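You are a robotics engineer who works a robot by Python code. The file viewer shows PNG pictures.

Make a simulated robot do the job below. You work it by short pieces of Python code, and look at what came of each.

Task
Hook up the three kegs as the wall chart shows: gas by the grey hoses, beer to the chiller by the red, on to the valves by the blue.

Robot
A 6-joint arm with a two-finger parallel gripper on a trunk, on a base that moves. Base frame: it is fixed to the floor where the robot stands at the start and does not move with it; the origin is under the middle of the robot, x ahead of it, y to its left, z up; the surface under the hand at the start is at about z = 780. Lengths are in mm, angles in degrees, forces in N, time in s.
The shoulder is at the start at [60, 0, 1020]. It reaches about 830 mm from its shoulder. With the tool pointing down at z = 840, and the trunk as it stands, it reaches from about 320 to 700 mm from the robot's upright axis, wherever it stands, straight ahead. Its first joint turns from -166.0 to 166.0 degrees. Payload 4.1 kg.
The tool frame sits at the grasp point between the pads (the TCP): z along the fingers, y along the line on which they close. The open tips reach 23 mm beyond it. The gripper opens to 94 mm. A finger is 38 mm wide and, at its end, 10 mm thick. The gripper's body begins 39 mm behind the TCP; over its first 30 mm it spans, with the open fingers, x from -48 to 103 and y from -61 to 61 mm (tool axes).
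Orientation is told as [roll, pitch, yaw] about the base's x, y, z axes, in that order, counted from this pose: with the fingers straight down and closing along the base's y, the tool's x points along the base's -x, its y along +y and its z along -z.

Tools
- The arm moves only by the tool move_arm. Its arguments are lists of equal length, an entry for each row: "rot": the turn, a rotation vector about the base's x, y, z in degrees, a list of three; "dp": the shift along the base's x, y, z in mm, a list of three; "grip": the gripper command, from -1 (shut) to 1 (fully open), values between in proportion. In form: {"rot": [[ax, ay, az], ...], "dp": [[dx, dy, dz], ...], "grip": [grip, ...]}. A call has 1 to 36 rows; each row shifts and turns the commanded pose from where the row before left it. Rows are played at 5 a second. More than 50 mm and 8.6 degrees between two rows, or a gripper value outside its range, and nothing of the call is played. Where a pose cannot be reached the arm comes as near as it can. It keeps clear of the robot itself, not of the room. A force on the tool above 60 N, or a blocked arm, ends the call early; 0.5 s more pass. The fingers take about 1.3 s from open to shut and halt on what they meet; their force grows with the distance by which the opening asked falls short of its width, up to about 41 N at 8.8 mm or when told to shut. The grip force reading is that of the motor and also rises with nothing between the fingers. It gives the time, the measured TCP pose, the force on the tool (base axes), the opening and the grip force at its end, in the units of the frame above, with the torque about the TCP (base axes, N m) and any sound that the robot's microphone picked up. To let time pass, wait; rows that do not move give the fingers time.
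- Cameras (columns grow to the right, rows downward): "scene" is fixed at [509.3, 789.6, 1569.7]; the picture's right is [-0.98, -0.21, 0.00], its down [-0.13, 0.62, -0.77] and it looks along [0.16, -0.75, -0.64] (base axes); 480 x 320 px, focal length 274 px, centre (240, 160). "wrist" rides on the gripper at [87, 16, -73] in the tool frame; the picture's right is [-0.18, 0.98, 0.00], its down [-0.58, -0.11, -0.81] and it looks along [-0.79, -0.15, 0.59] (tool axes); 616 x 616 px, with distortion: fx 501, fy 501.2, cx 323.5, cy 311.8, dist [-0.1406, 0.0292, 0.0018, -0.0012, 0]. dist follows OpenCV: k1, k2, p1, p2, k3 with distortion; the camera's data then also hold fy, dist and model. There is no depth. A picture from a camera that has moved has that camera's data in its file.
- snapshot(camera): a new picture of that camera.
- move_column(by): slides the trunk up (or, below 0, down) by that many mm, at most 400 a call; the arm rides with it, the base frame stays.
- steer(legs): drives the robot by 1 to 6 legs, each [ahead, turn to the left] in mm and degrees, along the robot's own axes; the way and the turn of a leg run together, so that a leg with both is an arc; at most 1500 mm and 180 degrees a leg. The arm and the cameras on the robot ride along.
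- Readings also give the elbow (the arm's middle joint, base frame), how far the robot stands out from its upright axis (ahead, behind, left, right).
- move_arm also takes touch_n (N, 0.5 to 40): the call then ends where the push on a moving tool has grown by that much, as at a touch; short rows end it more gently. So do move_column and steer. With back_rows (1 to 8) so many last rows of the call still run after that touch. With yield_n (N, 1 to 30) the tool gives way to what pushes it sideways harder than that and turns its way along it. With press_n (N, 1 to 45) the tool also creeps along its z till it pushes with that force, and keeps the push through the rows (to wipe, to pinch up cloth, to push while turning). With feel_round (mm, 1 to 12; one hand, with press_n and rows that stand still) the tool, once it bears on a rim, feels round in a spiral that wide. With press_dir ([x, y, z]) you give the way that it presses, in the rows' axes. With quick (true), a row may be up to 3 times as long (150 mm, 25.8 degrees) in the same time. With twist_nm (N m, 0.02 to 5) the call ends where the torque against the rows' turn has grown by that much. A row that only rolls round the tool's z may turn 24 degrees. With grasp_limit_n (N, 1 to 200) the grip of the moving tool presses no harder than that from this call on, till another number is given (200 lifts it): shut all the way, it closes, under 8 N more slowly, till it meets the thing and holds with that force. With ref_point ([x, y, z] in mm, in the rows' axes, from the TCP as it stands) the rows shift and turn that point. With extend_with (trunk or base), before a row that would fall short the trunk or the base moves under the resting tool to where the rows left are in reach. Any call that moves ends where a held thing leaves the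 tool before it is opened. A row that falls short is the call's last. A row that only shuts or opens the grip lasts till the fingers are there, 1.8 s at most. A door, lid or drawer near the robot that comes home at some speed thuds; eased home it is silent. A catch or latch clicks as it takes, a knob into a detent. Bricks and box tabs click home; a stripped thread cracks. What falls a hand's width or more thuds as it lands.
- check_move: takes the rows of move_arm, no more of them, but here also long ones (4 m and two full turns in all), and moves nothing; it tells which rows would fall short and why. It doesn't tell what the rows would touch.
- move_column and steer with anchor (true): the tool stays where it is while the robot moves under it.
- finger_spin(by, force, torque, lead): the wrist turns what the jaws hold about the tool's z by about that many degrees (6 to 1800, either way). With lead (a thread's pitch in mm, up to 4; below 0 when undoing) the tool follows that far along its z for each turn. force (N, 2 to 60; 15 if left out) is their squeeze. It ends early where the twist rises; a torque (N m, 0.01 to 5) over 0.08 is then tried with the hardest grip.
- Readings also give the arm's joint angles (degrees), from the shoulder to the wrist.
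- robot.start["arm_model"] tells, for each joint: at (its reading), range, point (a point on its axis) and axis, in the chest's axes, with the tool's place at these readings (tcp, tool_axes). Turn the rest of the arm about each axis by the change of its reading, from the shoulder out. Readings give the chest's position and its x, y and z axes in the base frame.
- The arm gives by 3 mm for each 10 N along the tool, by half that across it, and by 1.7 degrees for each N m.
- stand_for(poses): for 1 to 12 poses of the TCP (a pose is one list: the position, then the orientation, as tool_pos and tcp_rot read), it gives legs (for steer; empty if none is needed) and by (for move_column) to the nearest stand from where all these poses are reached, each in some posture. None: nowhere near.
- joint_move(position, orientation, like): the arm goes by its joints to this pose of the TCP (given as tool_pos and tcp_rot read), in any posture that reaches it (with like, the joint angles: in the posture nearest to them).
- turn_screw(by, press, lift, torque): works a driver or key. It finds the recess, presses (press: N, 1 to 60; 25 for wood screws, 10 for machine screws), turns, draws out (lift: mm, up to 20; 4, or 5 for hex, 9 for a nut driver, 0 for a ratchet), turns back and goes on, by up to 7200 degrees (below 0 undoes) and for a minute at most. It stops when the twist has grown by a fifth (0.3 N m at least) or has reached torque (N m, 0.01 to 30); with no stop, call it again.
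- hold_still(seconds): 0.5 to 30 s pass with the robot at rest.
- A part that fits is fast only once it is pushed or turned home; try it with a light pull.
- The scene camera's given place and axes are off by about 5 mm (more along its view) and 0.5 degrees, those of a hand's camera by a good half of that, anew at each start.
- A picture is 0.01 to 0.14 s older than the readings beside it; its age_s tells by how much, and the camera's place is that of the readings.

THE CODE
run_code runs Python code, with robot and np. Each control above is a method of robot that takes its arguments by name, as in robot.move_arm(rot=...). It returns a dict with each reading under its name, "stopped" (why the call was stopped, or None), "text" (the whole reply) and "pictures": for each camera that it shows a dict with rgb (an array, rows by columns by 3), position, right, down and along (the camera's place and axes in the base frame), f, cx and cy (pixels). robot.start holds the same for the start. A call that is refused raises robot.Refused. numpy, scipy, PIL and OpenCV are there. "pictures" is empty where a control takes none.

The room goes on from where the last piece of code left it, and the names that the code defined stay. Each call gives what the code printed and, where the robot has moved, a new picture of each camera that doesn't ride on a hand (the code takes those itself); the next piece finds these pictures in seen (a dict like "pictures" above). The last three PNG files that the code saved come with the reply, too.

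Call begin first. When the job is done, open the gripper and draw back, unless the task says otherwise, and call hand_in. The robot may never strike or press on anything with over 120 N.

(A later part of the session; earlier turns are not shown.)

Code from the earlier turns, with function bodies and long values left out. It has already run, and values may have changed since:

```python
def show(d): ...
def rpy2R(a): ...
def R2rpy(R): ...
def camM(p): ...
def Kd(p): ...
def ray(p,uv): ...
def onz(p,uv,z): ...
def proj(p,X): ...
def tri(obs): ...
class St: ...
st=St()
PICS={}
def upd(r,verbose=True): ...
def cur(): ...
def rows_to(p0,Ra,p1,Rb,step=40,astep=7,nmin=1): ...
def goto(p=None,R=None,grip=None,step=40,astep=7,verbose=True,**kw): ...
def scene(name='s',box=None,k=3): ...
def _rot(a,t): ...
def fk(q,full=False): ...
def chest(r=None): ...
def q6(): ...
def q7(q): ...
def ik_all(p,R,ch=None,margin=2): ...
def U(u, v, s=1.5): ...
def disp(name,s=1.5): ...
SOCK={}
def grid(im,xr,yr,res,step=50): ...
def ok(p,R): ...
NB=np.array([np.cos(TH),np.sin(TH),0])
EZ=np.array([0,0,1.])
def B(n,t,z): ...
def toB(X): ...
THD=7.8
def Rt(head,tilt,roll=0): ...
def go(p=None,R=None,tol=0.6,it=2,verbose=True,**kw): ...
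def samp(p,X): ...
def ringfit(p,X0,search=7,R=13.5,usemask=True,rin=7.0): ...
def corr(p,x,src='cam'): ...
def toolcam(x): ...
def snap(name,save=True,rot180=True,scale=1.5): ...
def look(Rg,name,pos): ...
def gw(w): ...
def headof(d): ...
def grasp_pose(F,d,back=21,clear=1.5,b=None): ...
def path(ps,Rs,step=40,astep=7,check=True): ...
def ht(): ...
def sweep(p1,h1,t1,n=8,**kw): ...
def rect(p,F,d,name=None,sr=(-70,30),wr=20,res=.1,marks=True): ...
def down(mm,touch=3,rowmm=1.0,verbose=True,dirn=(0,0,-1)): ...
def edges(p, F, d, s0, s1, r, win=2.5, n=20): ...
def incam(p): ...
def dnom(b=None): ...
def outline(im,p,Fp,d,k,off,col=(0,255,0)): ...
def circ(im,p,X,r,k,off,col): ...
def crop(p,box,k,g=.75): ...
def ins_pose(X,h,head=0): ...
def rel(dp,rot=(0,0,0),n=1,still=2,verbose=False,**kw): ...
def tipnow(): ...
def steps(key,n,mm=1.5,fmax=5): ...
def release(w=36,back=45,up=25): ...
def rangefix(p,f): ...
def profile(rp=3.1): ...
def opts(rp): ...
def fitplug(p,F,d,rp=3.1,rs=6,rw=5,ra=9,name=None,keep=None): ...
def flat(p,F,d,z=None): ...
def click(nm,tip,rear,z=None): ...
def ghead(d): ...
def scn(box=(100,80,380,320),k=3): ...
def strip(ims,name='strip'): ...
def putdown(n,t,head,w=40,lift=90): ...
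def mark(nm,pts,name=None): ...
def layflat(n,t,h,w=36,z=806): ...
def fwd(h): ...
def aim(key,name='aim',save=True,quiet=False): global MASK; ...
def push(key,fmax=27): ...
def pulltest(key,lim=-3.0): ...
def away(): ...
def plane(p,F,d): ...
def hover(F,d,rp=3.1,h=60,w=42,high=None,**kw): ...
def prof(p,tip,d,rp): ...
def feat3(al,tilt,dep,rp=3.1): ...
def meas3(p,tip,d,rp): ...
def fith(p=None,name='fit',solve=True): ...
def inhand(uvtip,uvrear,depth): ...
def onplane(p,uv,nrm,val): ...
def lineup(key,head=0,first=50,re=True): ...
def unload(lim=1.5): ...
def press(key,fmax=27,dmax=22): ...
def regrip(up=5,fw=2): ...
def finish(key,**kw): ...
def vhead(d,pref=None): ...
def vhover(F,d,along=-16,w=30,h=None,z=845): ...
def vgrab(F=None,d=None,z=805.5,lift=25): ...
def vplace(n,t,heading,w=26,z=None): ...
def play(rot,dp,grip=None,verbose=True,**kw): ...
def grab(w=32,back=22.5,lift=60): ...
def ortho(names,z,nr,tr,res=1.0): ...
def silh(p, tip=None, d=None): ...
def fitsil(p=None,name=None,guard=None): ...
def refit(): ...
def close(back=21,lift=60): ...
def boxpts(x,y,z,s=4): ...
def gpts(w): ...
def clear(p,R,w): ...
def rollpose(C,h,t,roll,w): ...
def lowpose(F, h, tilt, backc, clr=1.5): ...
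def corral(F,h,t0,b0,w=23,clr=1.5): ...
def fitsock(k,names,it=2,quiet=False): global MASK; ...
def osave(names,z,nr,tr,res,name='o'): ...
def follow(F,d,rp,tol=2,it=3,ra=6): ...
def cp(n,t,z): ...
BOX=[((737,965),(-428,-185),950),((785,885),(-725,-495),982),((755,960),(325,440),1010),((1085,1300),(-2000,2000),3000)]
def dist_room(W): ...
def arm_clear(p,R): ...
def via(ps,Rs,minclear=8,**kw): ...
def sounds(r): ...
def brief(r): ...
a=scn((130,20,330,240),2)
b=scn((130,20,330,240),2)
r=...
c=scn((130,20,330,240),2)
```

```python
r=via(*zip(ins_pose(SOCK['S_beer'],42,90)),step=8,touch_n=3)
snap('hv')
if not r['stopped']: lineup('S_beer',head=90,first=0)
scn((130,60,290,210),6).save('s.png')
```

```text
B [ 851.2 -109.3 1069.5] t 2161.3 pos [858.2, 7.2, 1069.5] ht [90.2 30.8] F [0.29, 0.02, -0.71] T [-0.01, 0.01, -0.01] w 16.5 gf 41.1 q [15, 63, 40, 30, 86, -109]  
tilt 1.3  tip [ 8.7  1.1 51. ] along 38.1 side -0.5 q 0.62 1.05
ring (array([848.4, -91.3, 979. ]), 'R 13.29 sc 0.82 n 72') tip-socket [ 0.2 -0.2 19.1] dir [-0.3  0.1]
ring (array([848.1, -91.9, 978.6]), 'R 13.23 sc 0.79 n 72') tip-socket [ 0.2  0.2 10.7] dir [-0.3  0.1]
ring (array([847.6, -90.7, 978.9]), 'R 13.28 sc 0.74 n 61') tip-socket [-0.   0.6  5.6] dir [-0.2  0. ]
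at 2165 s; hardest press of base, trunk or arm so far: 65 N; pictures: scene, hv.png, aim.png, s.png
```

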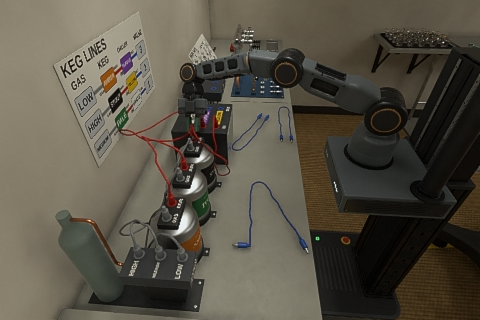

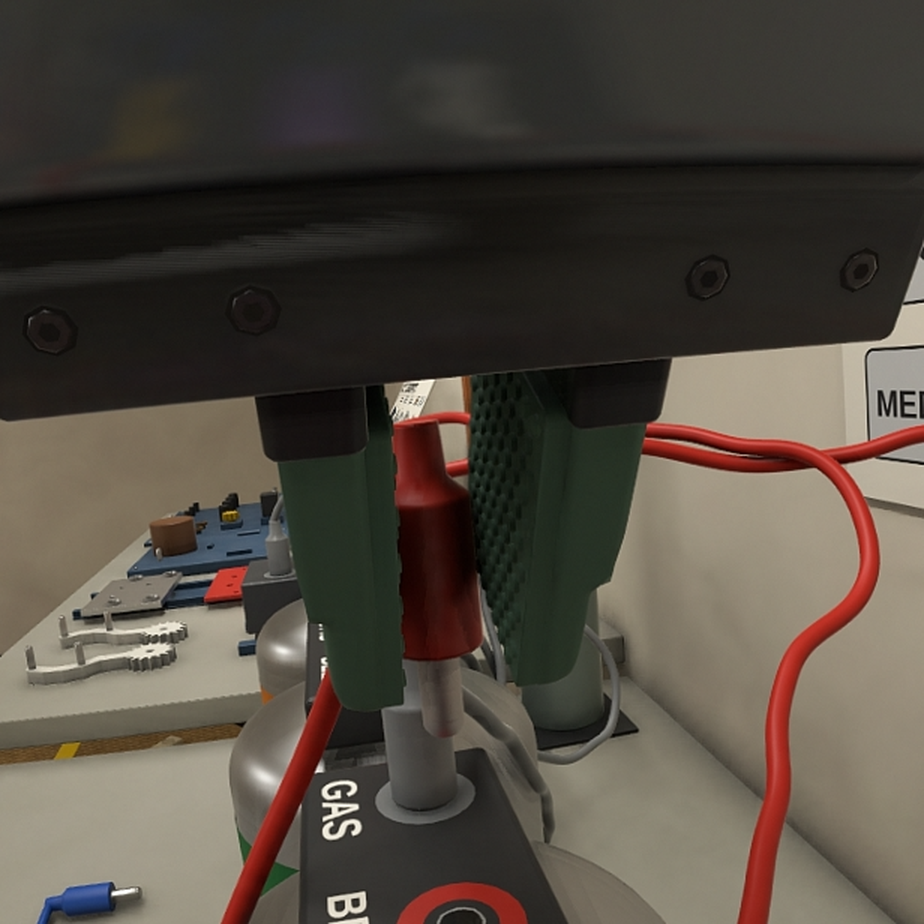

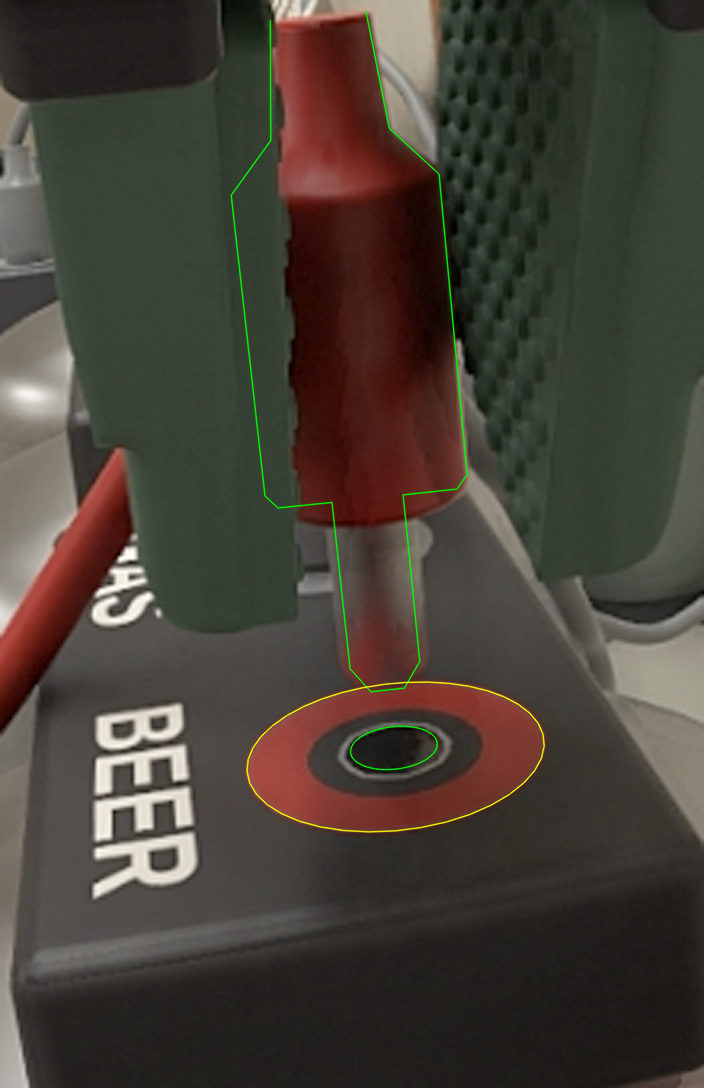

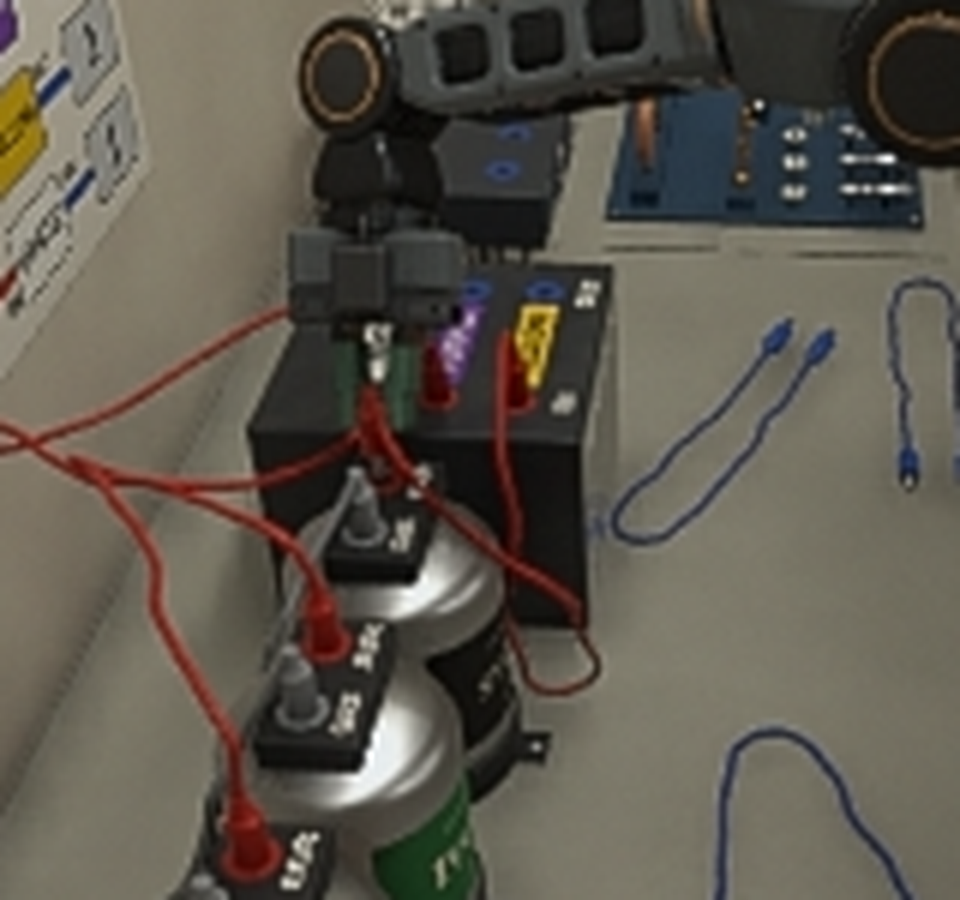

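```python
print(finish('S_beer',w=32,back=12,up=50)); scn((130,60,290,210),6).save('s.png')
```

```text
ring (array([847.4, -91.8, 980. ]), 'R 13.50 sc 0.68 n 59') tip-socket [ 0.1 -0.2  2.1] dir [-0.2  0.2]
0.1:[0, 0, -1] 0.7:[0, 0, 0] 2.2:[-1, 0, 1] 4.9:[-2, -2, 1] 4.8:[0, -2, 2] 6.6:[-2, -3, 3] 7.0:[-2, -3, 4] 9.3:[1, -1, 3] 11.7:[3, -1, 4] 13.4:[2, 1, 6] 12.9:[0, 0, 10] 13.4:[0, 1, 11] 15.3:[0, 0, 13] 18.0:[0, 0, 11]['heard: snap']
SNAP
home 18.1 [-0.69, -0.44, 13.16] []
pull 0.0:4.3 -0.0:2.7 0.0:0.9 0.1:-1.0 -0.0:-4.9
t 2188.6 pos [859.4, -7.6, 1060.6] ht [90.2 31.6] F [0.28, 0.22, 0.15] T [0.01, 0.0, -0.01] w 31.6 gf 0.0 q [16, 66, 36, 30, 89, -110]  
True
at 2191 s; hardest press of base, trunk or arm so far: 65 N; pictures: scene, done.png, s.png
```

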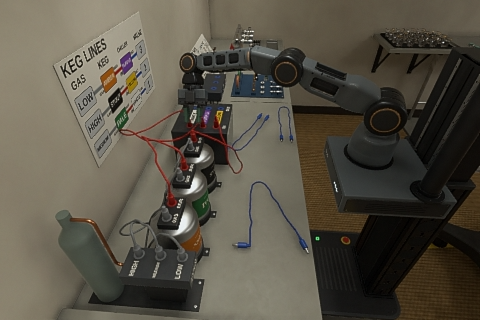

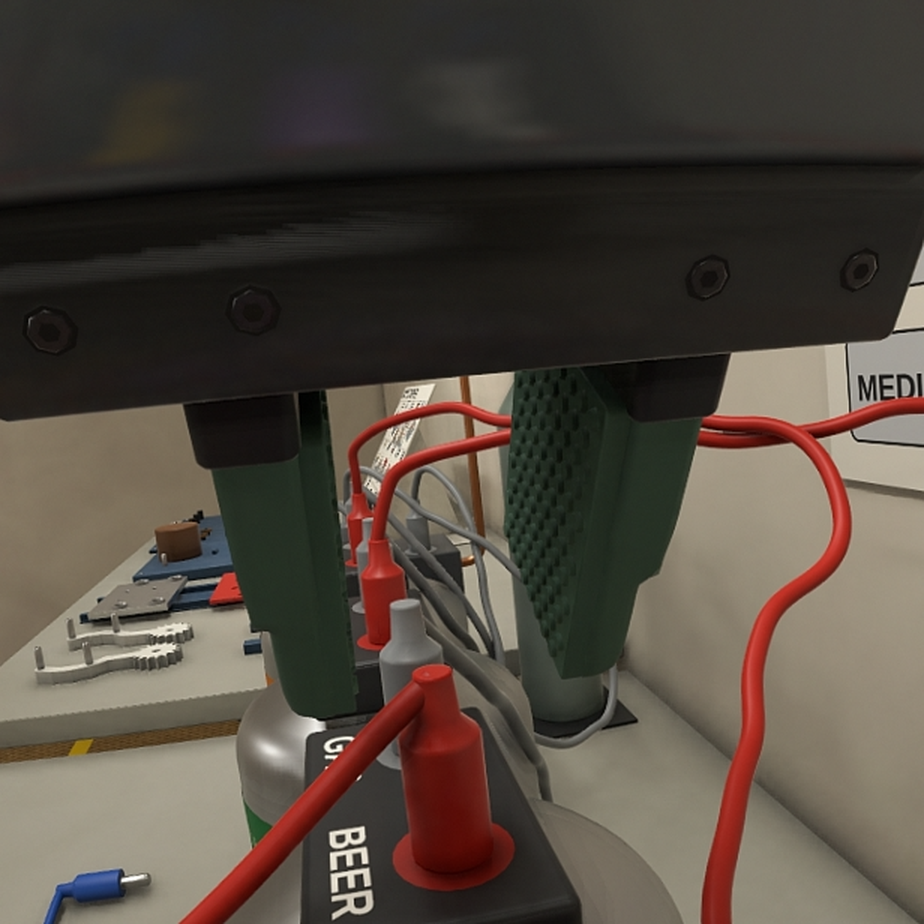

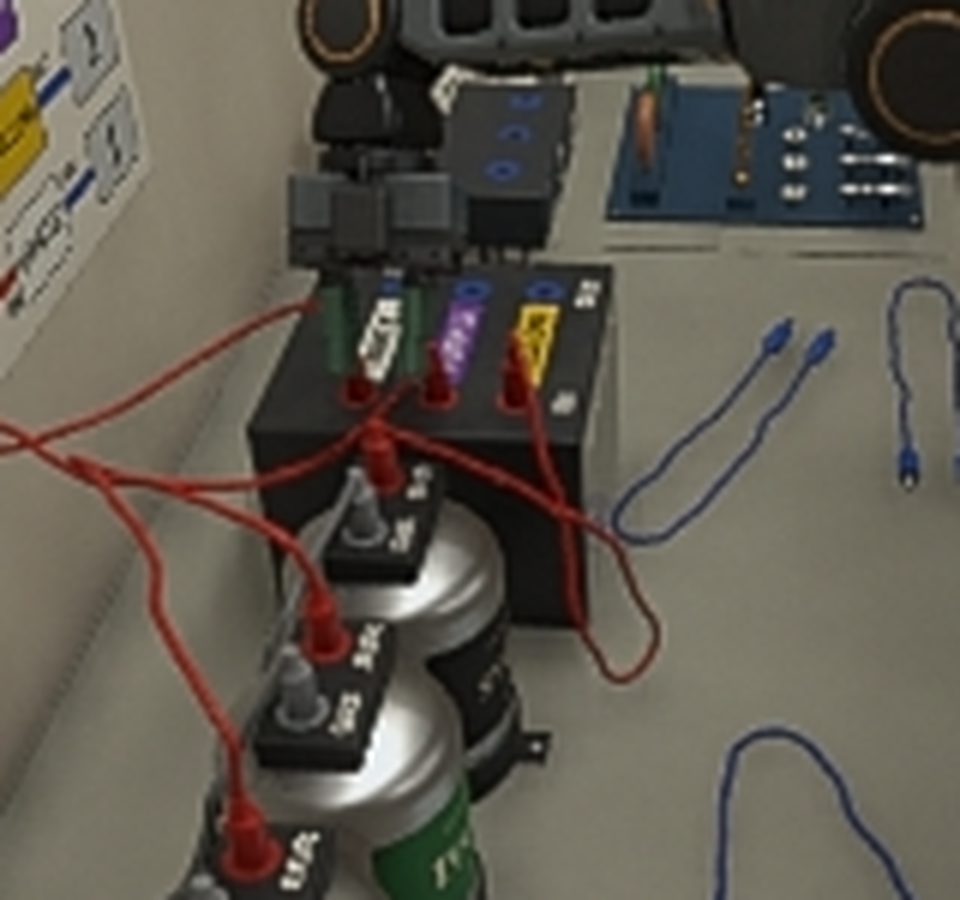

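```python
r=rel(-40*NB+60*EZ,n=5)
sweep(B(620,-250,1130),30,10,step=25,grip=1,verbose=False)
sweep(B(420,-450,950),-45,0,step=25,verbose=False)
sweep(B(370,-470,850),-45,-5,step=20); snap('u1')
sweep(B(370,-470,850),-80,-5,step=20); snap('u2')
```

```text
B [ 373.  -473.5  852.2] t 2202.5 pos [433.8, -418.5, 852.2] ht [-44.9  -4.9] F [0.25, 0.0, 0.0] T [0.0, -0.02, 0.03] w 93.8 gf 0.1 q [72, 54, 97, -4, 33, -24]  
B [ 368.4 -468.   849.1] t 2204.6 pos [428.5, -413.7, 849.1] ht [-80.3  -5.2] F [0.07, 0.3, 0.6] T [0.03, 0.0, 0.02] w 93.8 gf 0.0 q [74, 54, 98, 1, 33, 6]
at 2205 s; hardest press of base, trunk or arm so far: 65 N; pictures: scene, u1.png, u2.png
```

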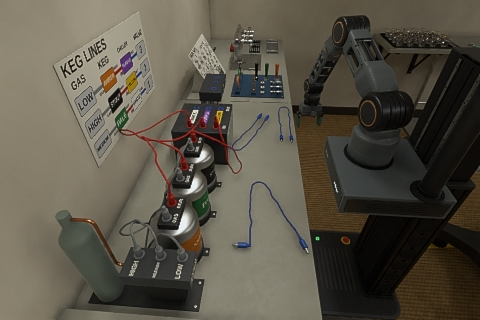

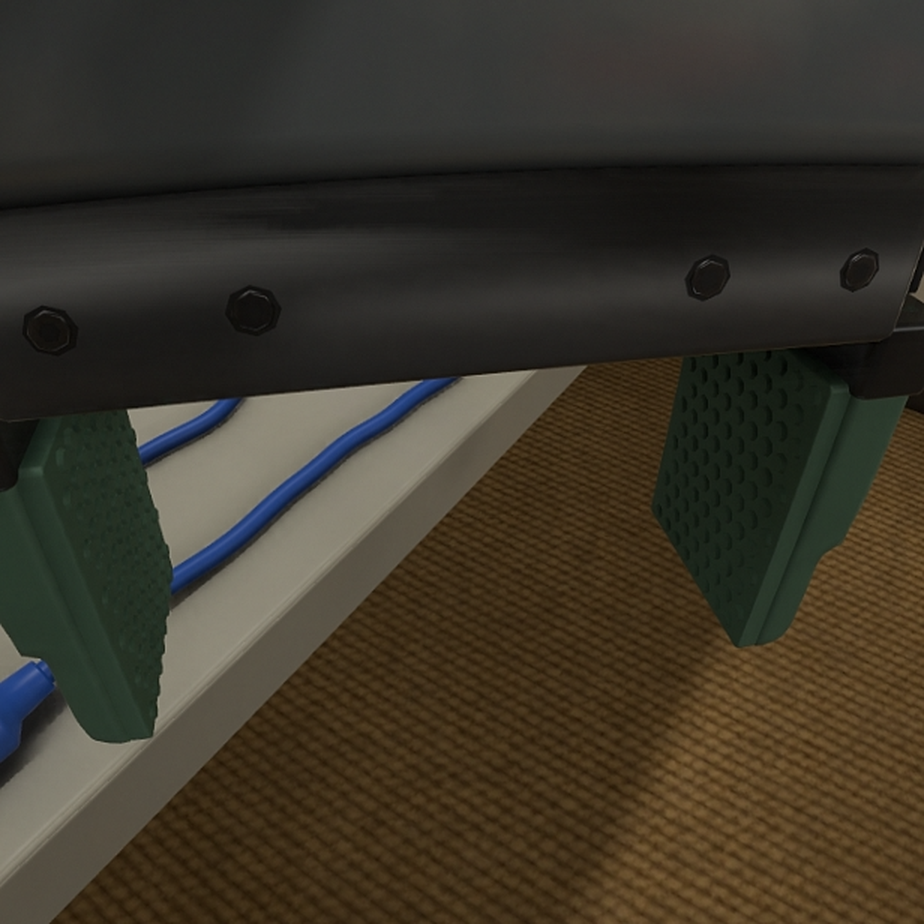

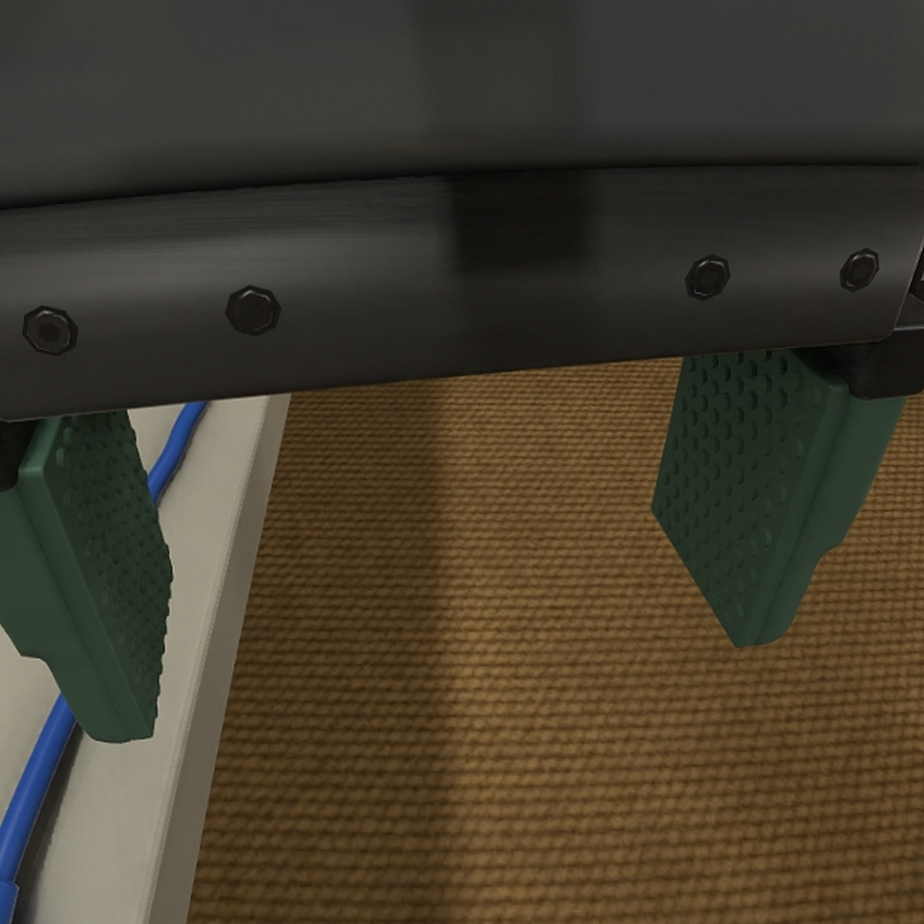

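```python
sweep(B(450,-450,980),-50,-5,step=25,verbose=False)
sweep(B(570,-200,1020),-40,-15,step=25,verbose=False)
sweep(B(550,130,1000),-55,-30,step=25,verbose=False)
sweep(B(475,200,940),-60,-45,step=20); snap('b2'); scn((200,150,340,290),6).save('s.png')
```

```text
B [475.4 199.7 940. ] t 2216.3 pos [443.9, 262.4, 940.0] ht [-60. -45.] F [0.01, -0.04, -0.09] T [0.0, 0.02, -0.01] w 93.8 gf 0.1 q [-24, 36, 131, 71, 48, 18]
at 2216 s; hardest press of base, trunk or arm so far: 65 N; pictures: scene, b2.png, s.png
```

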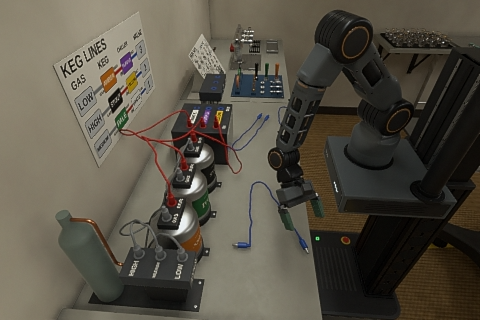

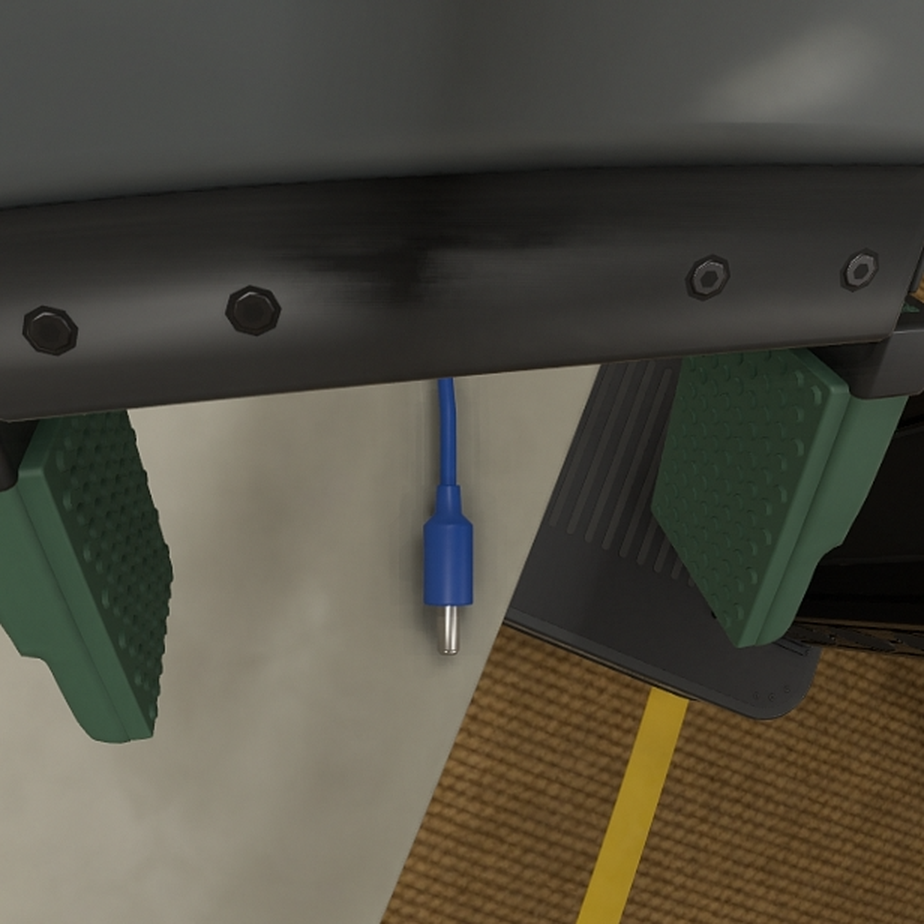

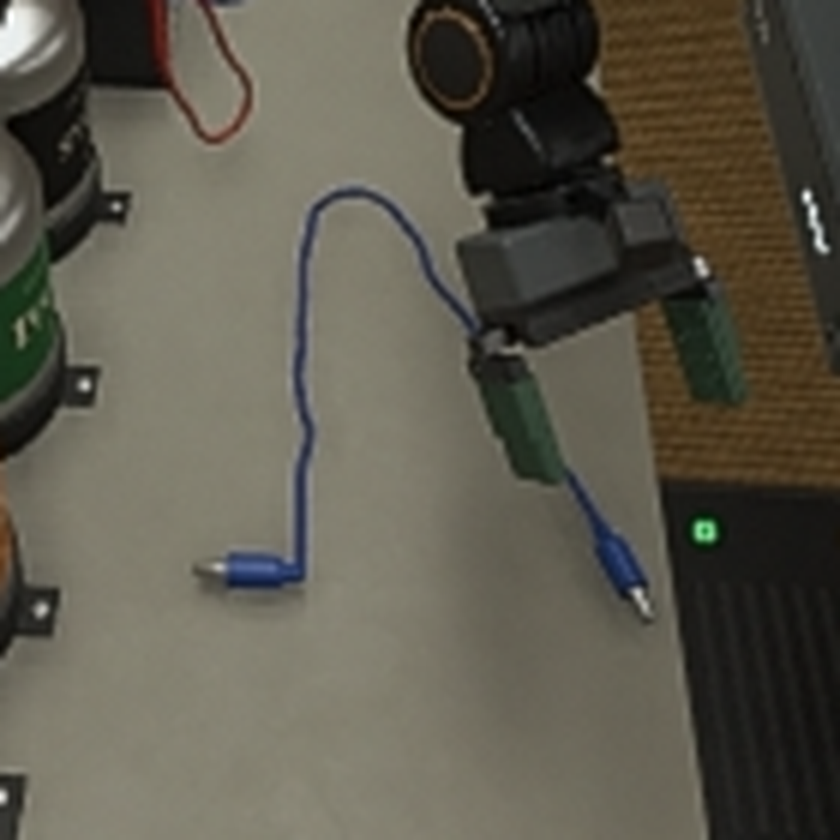

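```python
F,d=click('b2',(447,656),(448,486))
hover(F,d,rp=3.7,w=32)
```

```text
plug F [446.9 209.9 788. ] head 112.2 len 60.3
fit [-1.7  0.1  0. ] 0.343 [447.4 208.3 788. ] 112.2
at 2220 s; hardest press of base, trunk or arm so far: 65 N; pictures: scene, hv.png, fit.png
```

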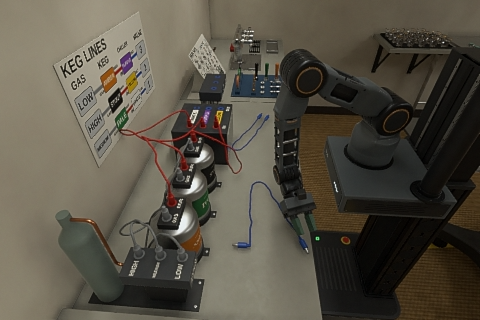

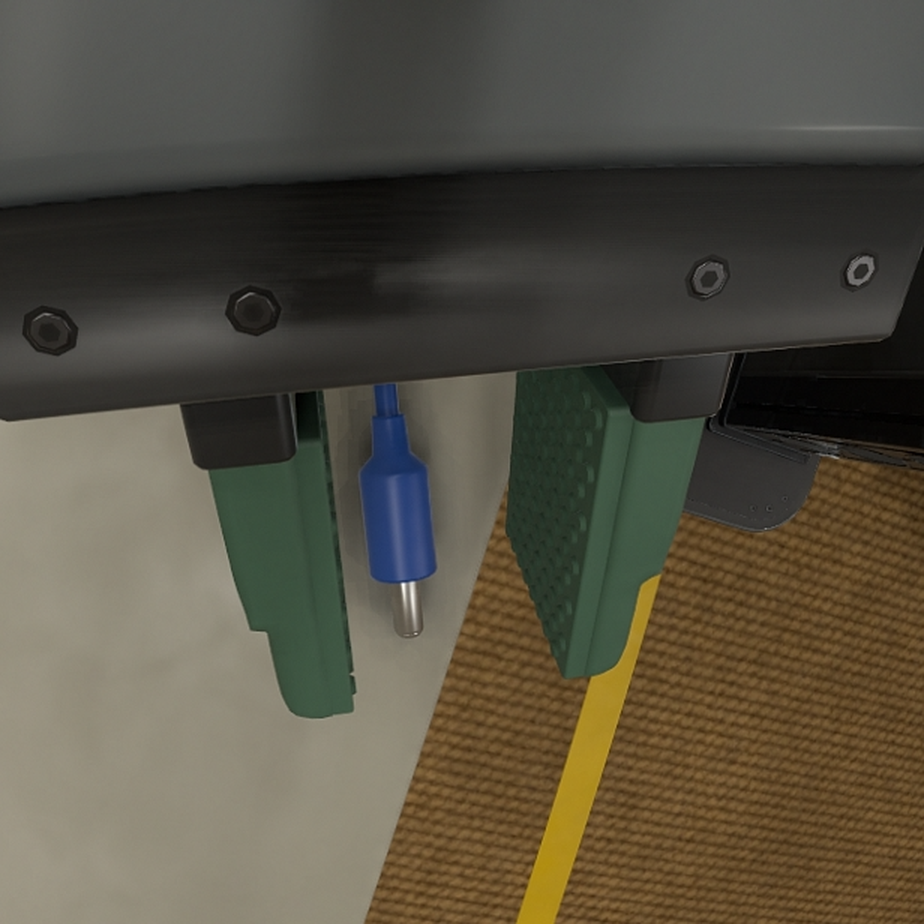

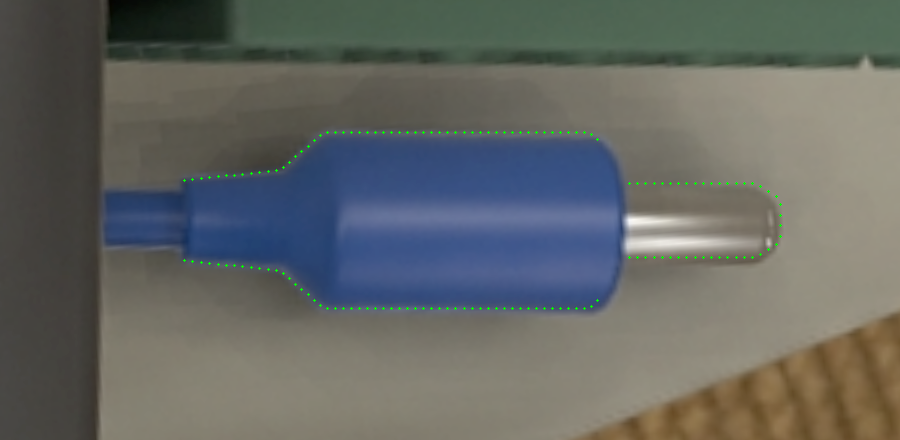

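```python
st.rp=3.9
grab(w=30,back=22)
```

```text
fit [0.9 0.5 0.5] 0.368
  [stop] stopped in row 10: the force on the tool changed by as much 
corner z 780.3 F [-0.3, 0.5, 0.5]
width 16.4 [0.3, 0.32, -0.05]
t 2228.3 pos [431.4, 239.6, 867.5] ht [-67.1 -59.8] F [0.15, 0.38, -0.23] T [-0.02, -0.02, -0.02] w 16.4 gf 41.1 q [-16, 56, 128, 85, 59, -5]  
tilt -0.5  tip [ 8.4  0.8 53.2] along 39.8 side -0.4 q 0.55 1.07
at 2228 s; hardest press of base, trunk or arm so far: 65 N; pictures: scene, fit.png
```

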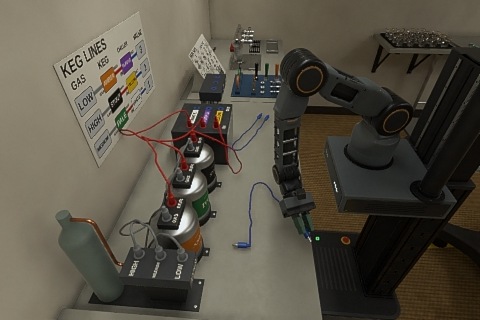

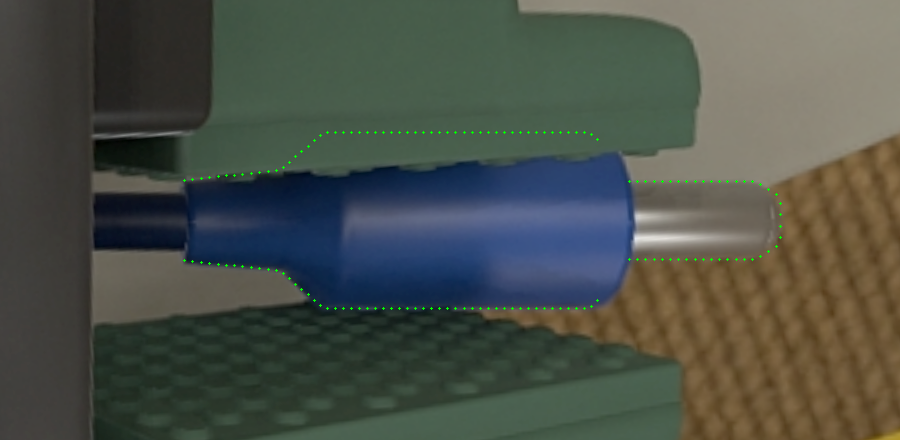

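```python
r=sweep(B(560,150,1060),-65,-25,step=20,touch_n=3)
if not r['stopped']: r=sweep(B(560,100,1400),-70,35,step=20,touch_n=3)
a=scn((150,20,350,280),3)
if not r['stopped']: r=sweep(B(540,-260,1420),-70,40,step=20,touch_n=3)
robot.hold_still(seconds=1)
b=scn((150,20,350,280),3); strip([a,b])
```

```text
B [ 558.4  149.2 1061.5] t 2237.7 pos [533.0, 223.6, 1061.5] ht [-65.3 -25.1] F [-0.12, 0.24, -0.13] T [0.03, 0.01, -0.01] w 16.4 gf 40.9 q [-19, 15, 123, 34, 50, 60]  
B [ 556.3  103.1 1398.5] t 2251.9 pos [537.2, 177.6, 1398.5] ht [-70.4  35. ] F [-0.07, -0.09, -0.68] T [-0.02, 0.01, 0.05] w 16.4 gf 40.6 q [-40, 1, 82, -34, 108, 103]  
B [ 543.6 -261.1 1421. ] t 2268.2 pos [574.0, -184.9, 1421.0] ht [-69.8  40.1] F [0.19, -0.1, -0.61] T [-0.04, 0.0, -0.01] w 16.4 gf 40.8 q [24, -14, 94, -29, 72, 48]
at 2271 s; hardest press of base, trunk or arm so far: 65 N; pictures: scene, strip.png
```

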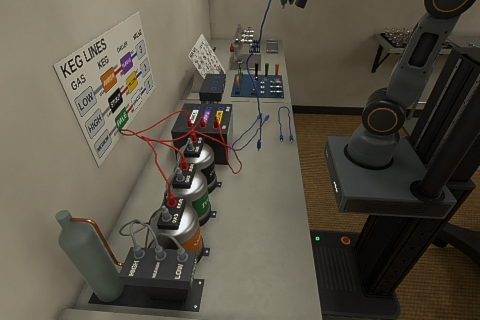

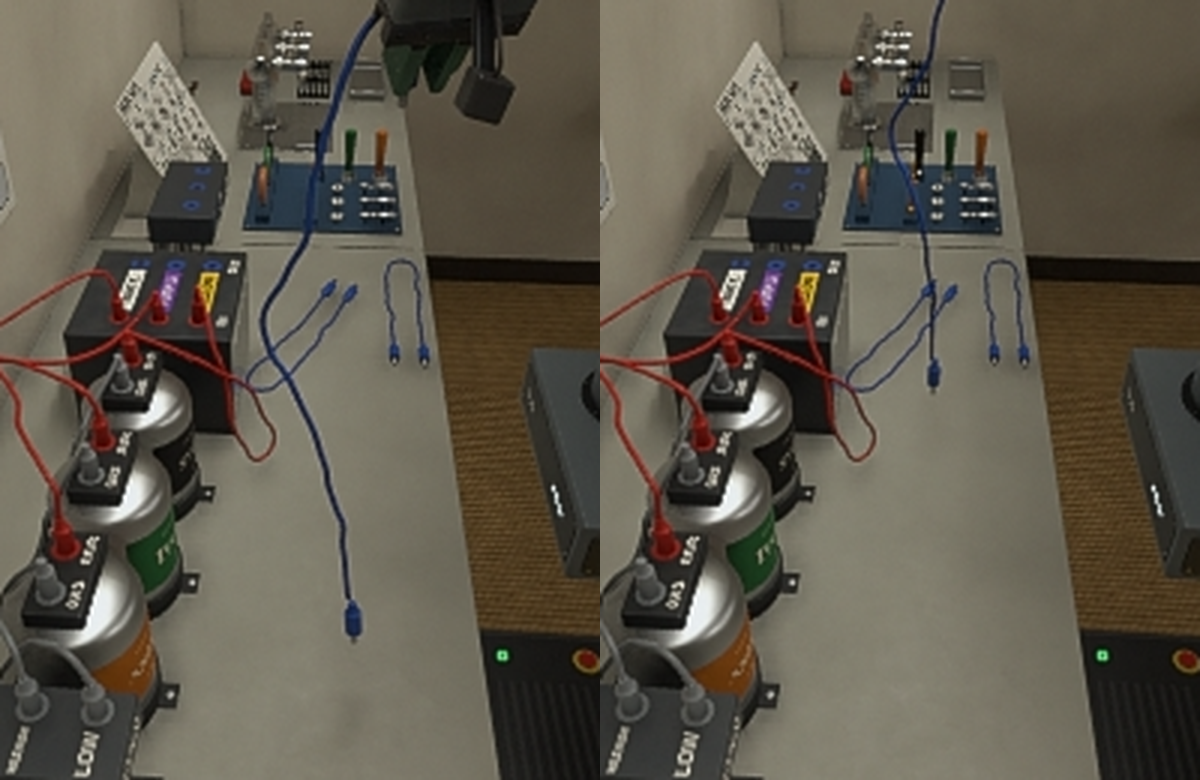

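```python
r=sweep(B(510,-260,1430),10,40,step=20,astep=5,touch_n=3)
def drive(legs):
    for leg in legs:
        r=upd(robot.steer(legs=[leg],anchor=True)); print(toB(np.array(r['chest position'])),r['robot x, y, heading'])
        if r['stopped']: return False
    return True
if drive([[-100,0],[0,-77],[260,0]]):
    r=sweep(B(520,-400,1430),10,40,step=20,astep=5,touch_n=3)
    c=toB(chest()[0]); hd=st.last['robot x, y, heading'][2]-THD; L=(-505-c[1])/np.sin(np.radians(hd)); print(hd,L,c[0]+L*np.cos(np.radians(hd)))
    drive([[float(L),0],[0,float(-hd)]])
```

```text
B [ 509.3 -259.7 1430.6] t 2278.7 pos [539.8, -188.2, 1430.6] ht [10.  40.1] F [-0.06, 0.15, -0.76] T [0.01, -0.02, -0.01] w 16.4 gf 41.4 q [57, -13, 92, 36, 84, -65]  
t 2281.6 pos [540.3, -187.2, 1430.7] ht [10. 40.] F [-0.9, 0.1, -1.4] T [-0.06, -0.06, 0.01] w 16.4 gf 41.0 q [43, -2, 81, 32, 76, -54]  
[  80.4  -39.5 1153.7] [83.1, -26.3, 7.8]
t 2293.3 pos [540.8, -188.6, 1428.9] ht [10.  39.8] F [0.1, -0.4, -0.8] T [0.0, 0.02, 0.01] w 16.4 gf 41.5 q [-46, -1, 80, 26, 71, -43]  
[  80.7  -38.6 1151.7] [83.4, -30.5, -69.5]
t 2299.5 pos [541.3, -193.2, 1430.6] ht [ 9.3 39.7] F [0.7, 0.8, -1.2] T [-0.05, 0.01, 0.0] w 16.4 gf 40.9 q [-93, -18, 97, -4, 62, 7]  
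[ 137.5 -295.2 1153.1] [178.7, -270.5, -69.8]
B [ 518.6 -402.8 1429.5] t 2305.9 pos [568.5, -328.7, 1429.5] ht [10.  40.2] F [-0.14, 0.3, -1.13] T [-0.02, -0.03, -0.01] w 16.4 gf 40.8 q [-63, -17, 96, 18, 65, -27]  
-77.6 215.2513517307965 183.5881266405476
t 2309.6 pos [567.4, -325.0, 1428.9] ht [10.  40.2] F [-0.2, -0.3, -0.5] T [-0.03, 0.0, -0.01] w 16.4 gf 41.1 q [-93, -22, 100, -4, 62, 6]  
   >> cut short: leg 1
[ 165.  -423.7 1153.4] [222.2, -395.0, -69.9]
t 2321.6 pos [563.8, -309.7, 1427.3] ht [12.5 40.4] F [0.2, -1.1, -1.5] T [-0.03, -0.02, 0.02] w 16.4 gf 41.0 q [-2, -32, 106, 6, 66, -9]  
[ 164.9 -423.9 1153.4] [224.5, -395.1, 10.0]
at 2322 s; hardest press of base, trunk or arm so far: 65 N; pictures: scene
```

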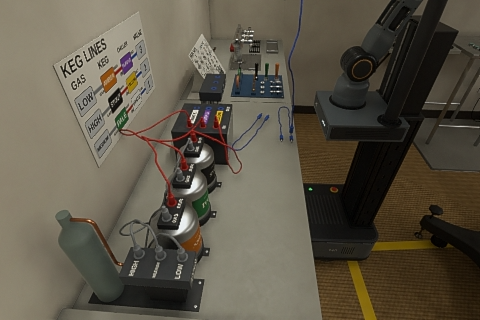

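```python
drive([[0,-62],[62,0],[0,59]])
r=sweep(B(600,-430,1400),0,25,step=20,touch_n=3); snap('v1'); scn((170,0,350,200),5).save('s.png')
```

```text
t 2331.6 pos [562.9, -306.1, 1428.0] ht [12.9 40.5] F [1.6, 0.1, -0.6] T [-0.05, -0.04, 0.01] w 16.4 gf 41.1 q [-78, -25, 102, -4, 63, 6]  
[ 165.2 -423.8 1153.4] [221.0, -398.2, -51.5]
t 2333.8 pos [562.4, -306.5, 1428.4] ht [12.9 40.6] F [0.4, -0.3, -0.5] T [-0.02, -0.04, 0.02] w 16.4 gf 40.8 q [-94, -26, 103, -16, 66, 24]  
[ 197.2 -477.8 1152.8] [259.8, -448.7, -51.3]
t 2343.2 pos [557.6, -297.9, 1429.2] ht [14.7 40.8] F [-0.8, 0.5, 0.0] T [-0.03, -0.01, 0.05] w 16.4 gf 40.7 q [-26, -35, 108, -10, 67, 14]  
[ 197.  -476.6 1153. ] [261.9, -447.4, 9.3]
B [ 599.3 -427.7 1399.1] t 2348.5 pos [651.8, -342.4, 1399.1] ht [-0.  24.9] F [0.37, -0.4, -0.56] T [-0.03, 0.01, 0.04] w 16.4 gf 40.9 q [-8, -16, 96, -4, 76, 10]
at 2351 s; hardest press of base, trunk or arm so far: 65 N; pictures: scene, v1.png, s.png
```

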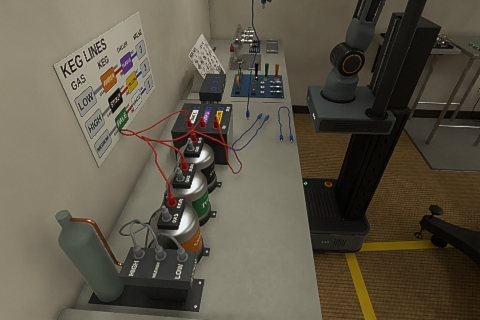

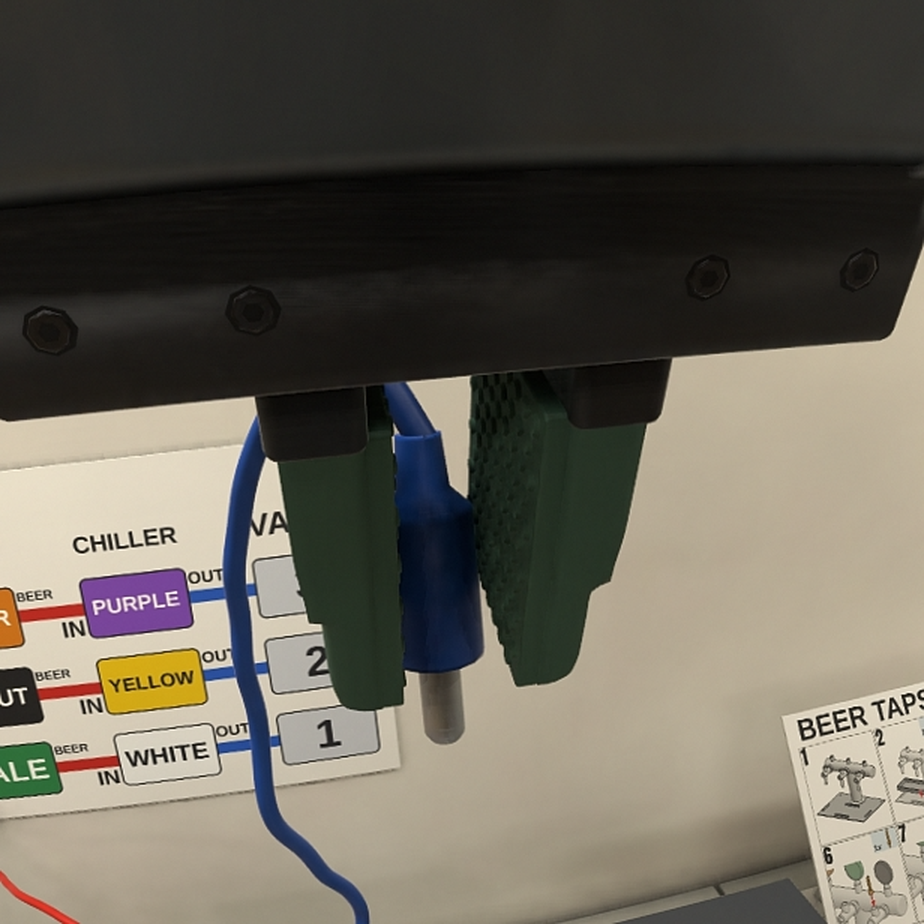

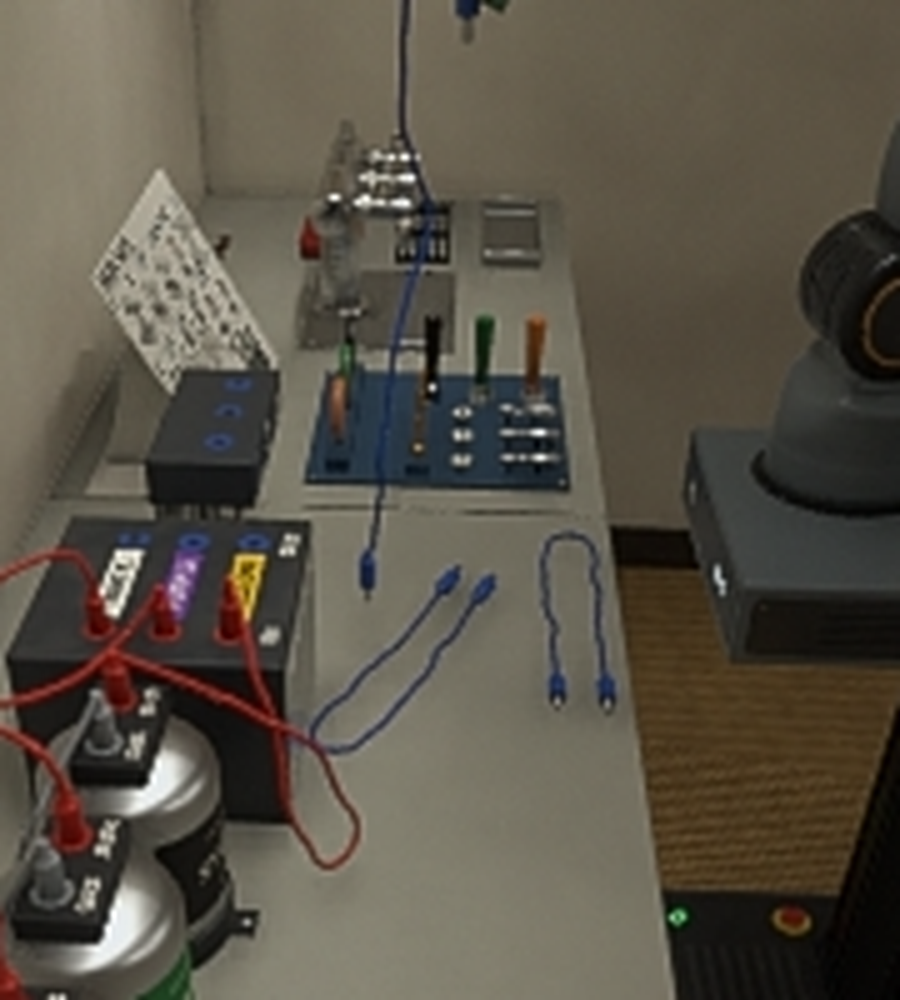

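```python
r=sweep(B(600,-480,1380),-10,0,step=20,touch_n=3,verbose=False); snap('v1')
r=sweep(B(590,-690,1380),0,0,step=20,touch_n=3); snap('v2')
for n in ['v1','v2']: mark(n,[SOCK[k] for k in ['V1','V2','V3','W_out','Pu_out','Y_out']])
```

```text
B [ 590.3 -692.6 1380. ] t 2368.3 pos [678.8, -606.1, 1380.0] ht [-0.1 -0.1] F [0.06, 0.16, -0.79] T [-0.02, 0.0, 0.02] w 16.4 gf 40.7 q [34, 7, 72, 0, 101, -33]
at 2369 s; hardest press of base, trunk or arm so far: 65 N; pictures: scene, v1.png, v2.png
```

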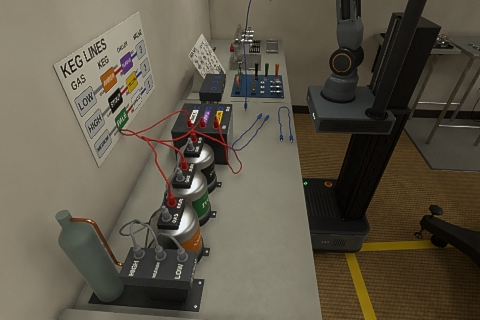

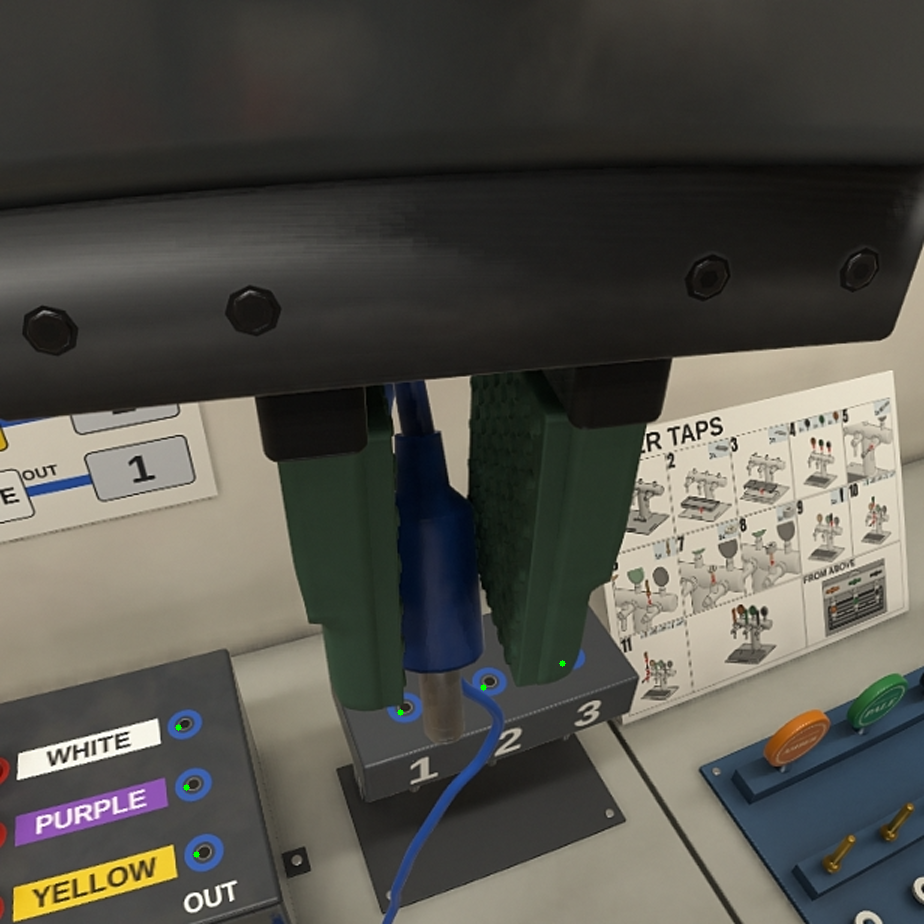

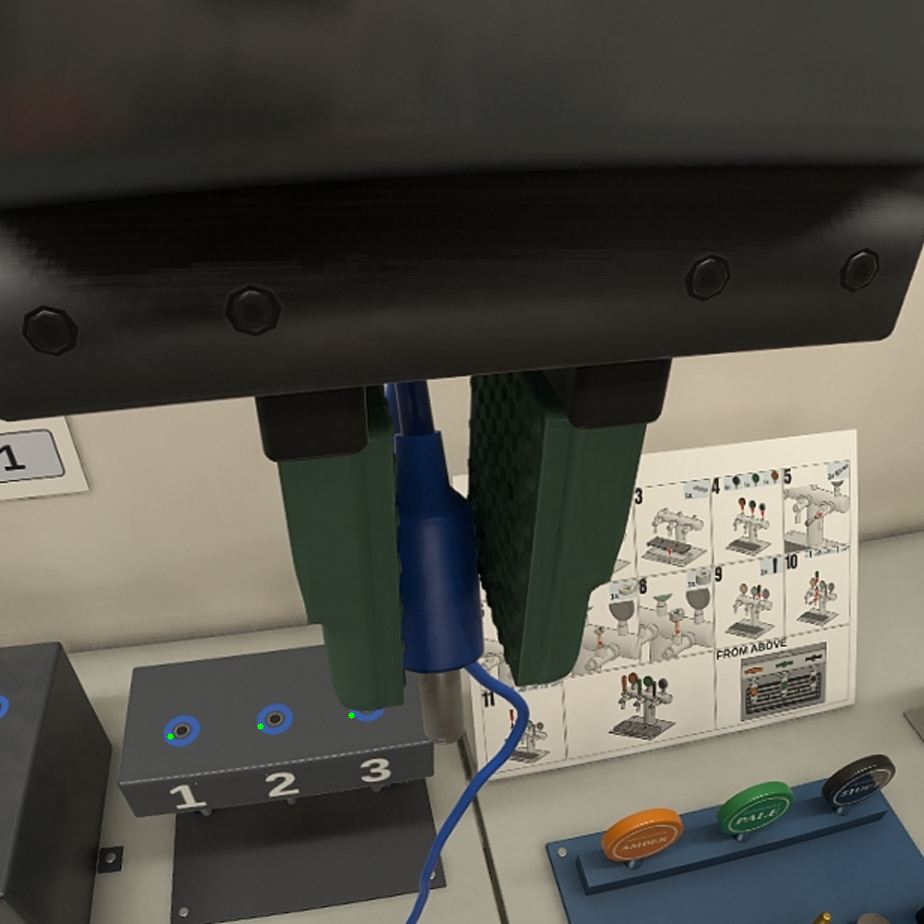

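```python
X1,res=tri([(PICS['v1'],U(405,708)),(PICS['v2'],U(181.5,730.5))]); print(toB(X1),res)
X2,res=tri([(PICS['v1'],U(489.5,682)),(PICS['v2'],U(275,719))]); print(toB(X2),res)
for k,uv in [('W_out',(185,724)),('Pu_out',(193.5,784.5)),('Y_out',(204,853))]: print(k,toB(onz(PICS['v1'],U(*uv),949.5)),toB(SOCK[k]))
for uv in [(120,786),(133,666),(432,753)]: print(toB(onz(PICS['v2'],U(*uv),X1[2])))
for uv in [(548,842),(470,780),(505,920),(855,703)]: print(toB(onz(PICS['v2'],U(*uv),783)))
```

```text
[ 842.4 -548.5  970.3] [array([0.2, 0.9]), array([ 0. , -0.9])]
[ 842.5 -618.2  970.1] [array([0.2, 0.8]), array([-0. , -0.8])]
W_out [ 896.8 -385.3  949.5] [ 896.  -379.6  949.5]
Pu_out [ 842.  -384.9  949.5] [ 842.  -379.6  949.5]
Y_out [ 787.2 -384.6  949.5] [ 787.8 -379.4  949.5]
[ 802.9 -507.   970.3]
[ 910.6 -505.   970.3]
[ 795.5 -728.8  970.3]
[ 796.6 -837.3  783. ]
[ 872.2 -781.2  783. ]
[ 736.1 -781.3  783. ]
[  869.5 -1212.9   783. ]
at 2369 s; hardest press of base, trunk or arm so far: 65 N; pictures: none, as the robot has not moved
```

```python
SOCK['V1']=B(842,-545.5,970); SOCK['V2']=B(842,-615.5,970); SOCK['V3']=B(842,-685.5,970)
BOX[1]=((795,912),(-732,-500),972); BOX.append(((430,830),(-1300,-800),900)); BOX.append(((830,1085),(-1250,-770),1060))
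r=sweep(B(580,-500,1400),45,25,step=20,touch_n=3,verbose=False)
r=sweep(B(590,-420,1380),88,28,step=20,touch_n=3); robot.hold_still(seconds=1)
a=scn((180,0,330,200),4)
r=sweep(B(600,-440,1240),90,30,step=15,touch_n=3)
b=scn((180,0,330,200),4); strip([a,b])
```

```text
B [ 589.9 -417.9 1381.4] t 2382.1 pos [641.2, -334.0, 1381.4] ht [87.7 27.9] F [-0.67, 0.43, -0.51] T [-0.06, -0.04, -0.03] w 16.4 gf 41.2 q [6, -7, 91, 28, 96, -89]  
B [ 599.7 -441.6 1239.7] t 2390.8 pos [654.1, -356.1, 1239.7] ht [89.8 30.2] F [-0.3, -0.19, -0.74] T [0.0, -0.04, -0.02] w 16.4 gf 40.3 q [11, -4, 112, 30, 78, -107]
at 2391 s; hardest press of base, trunk or arm so far: 65 N; pictures: scene, strip.png
```

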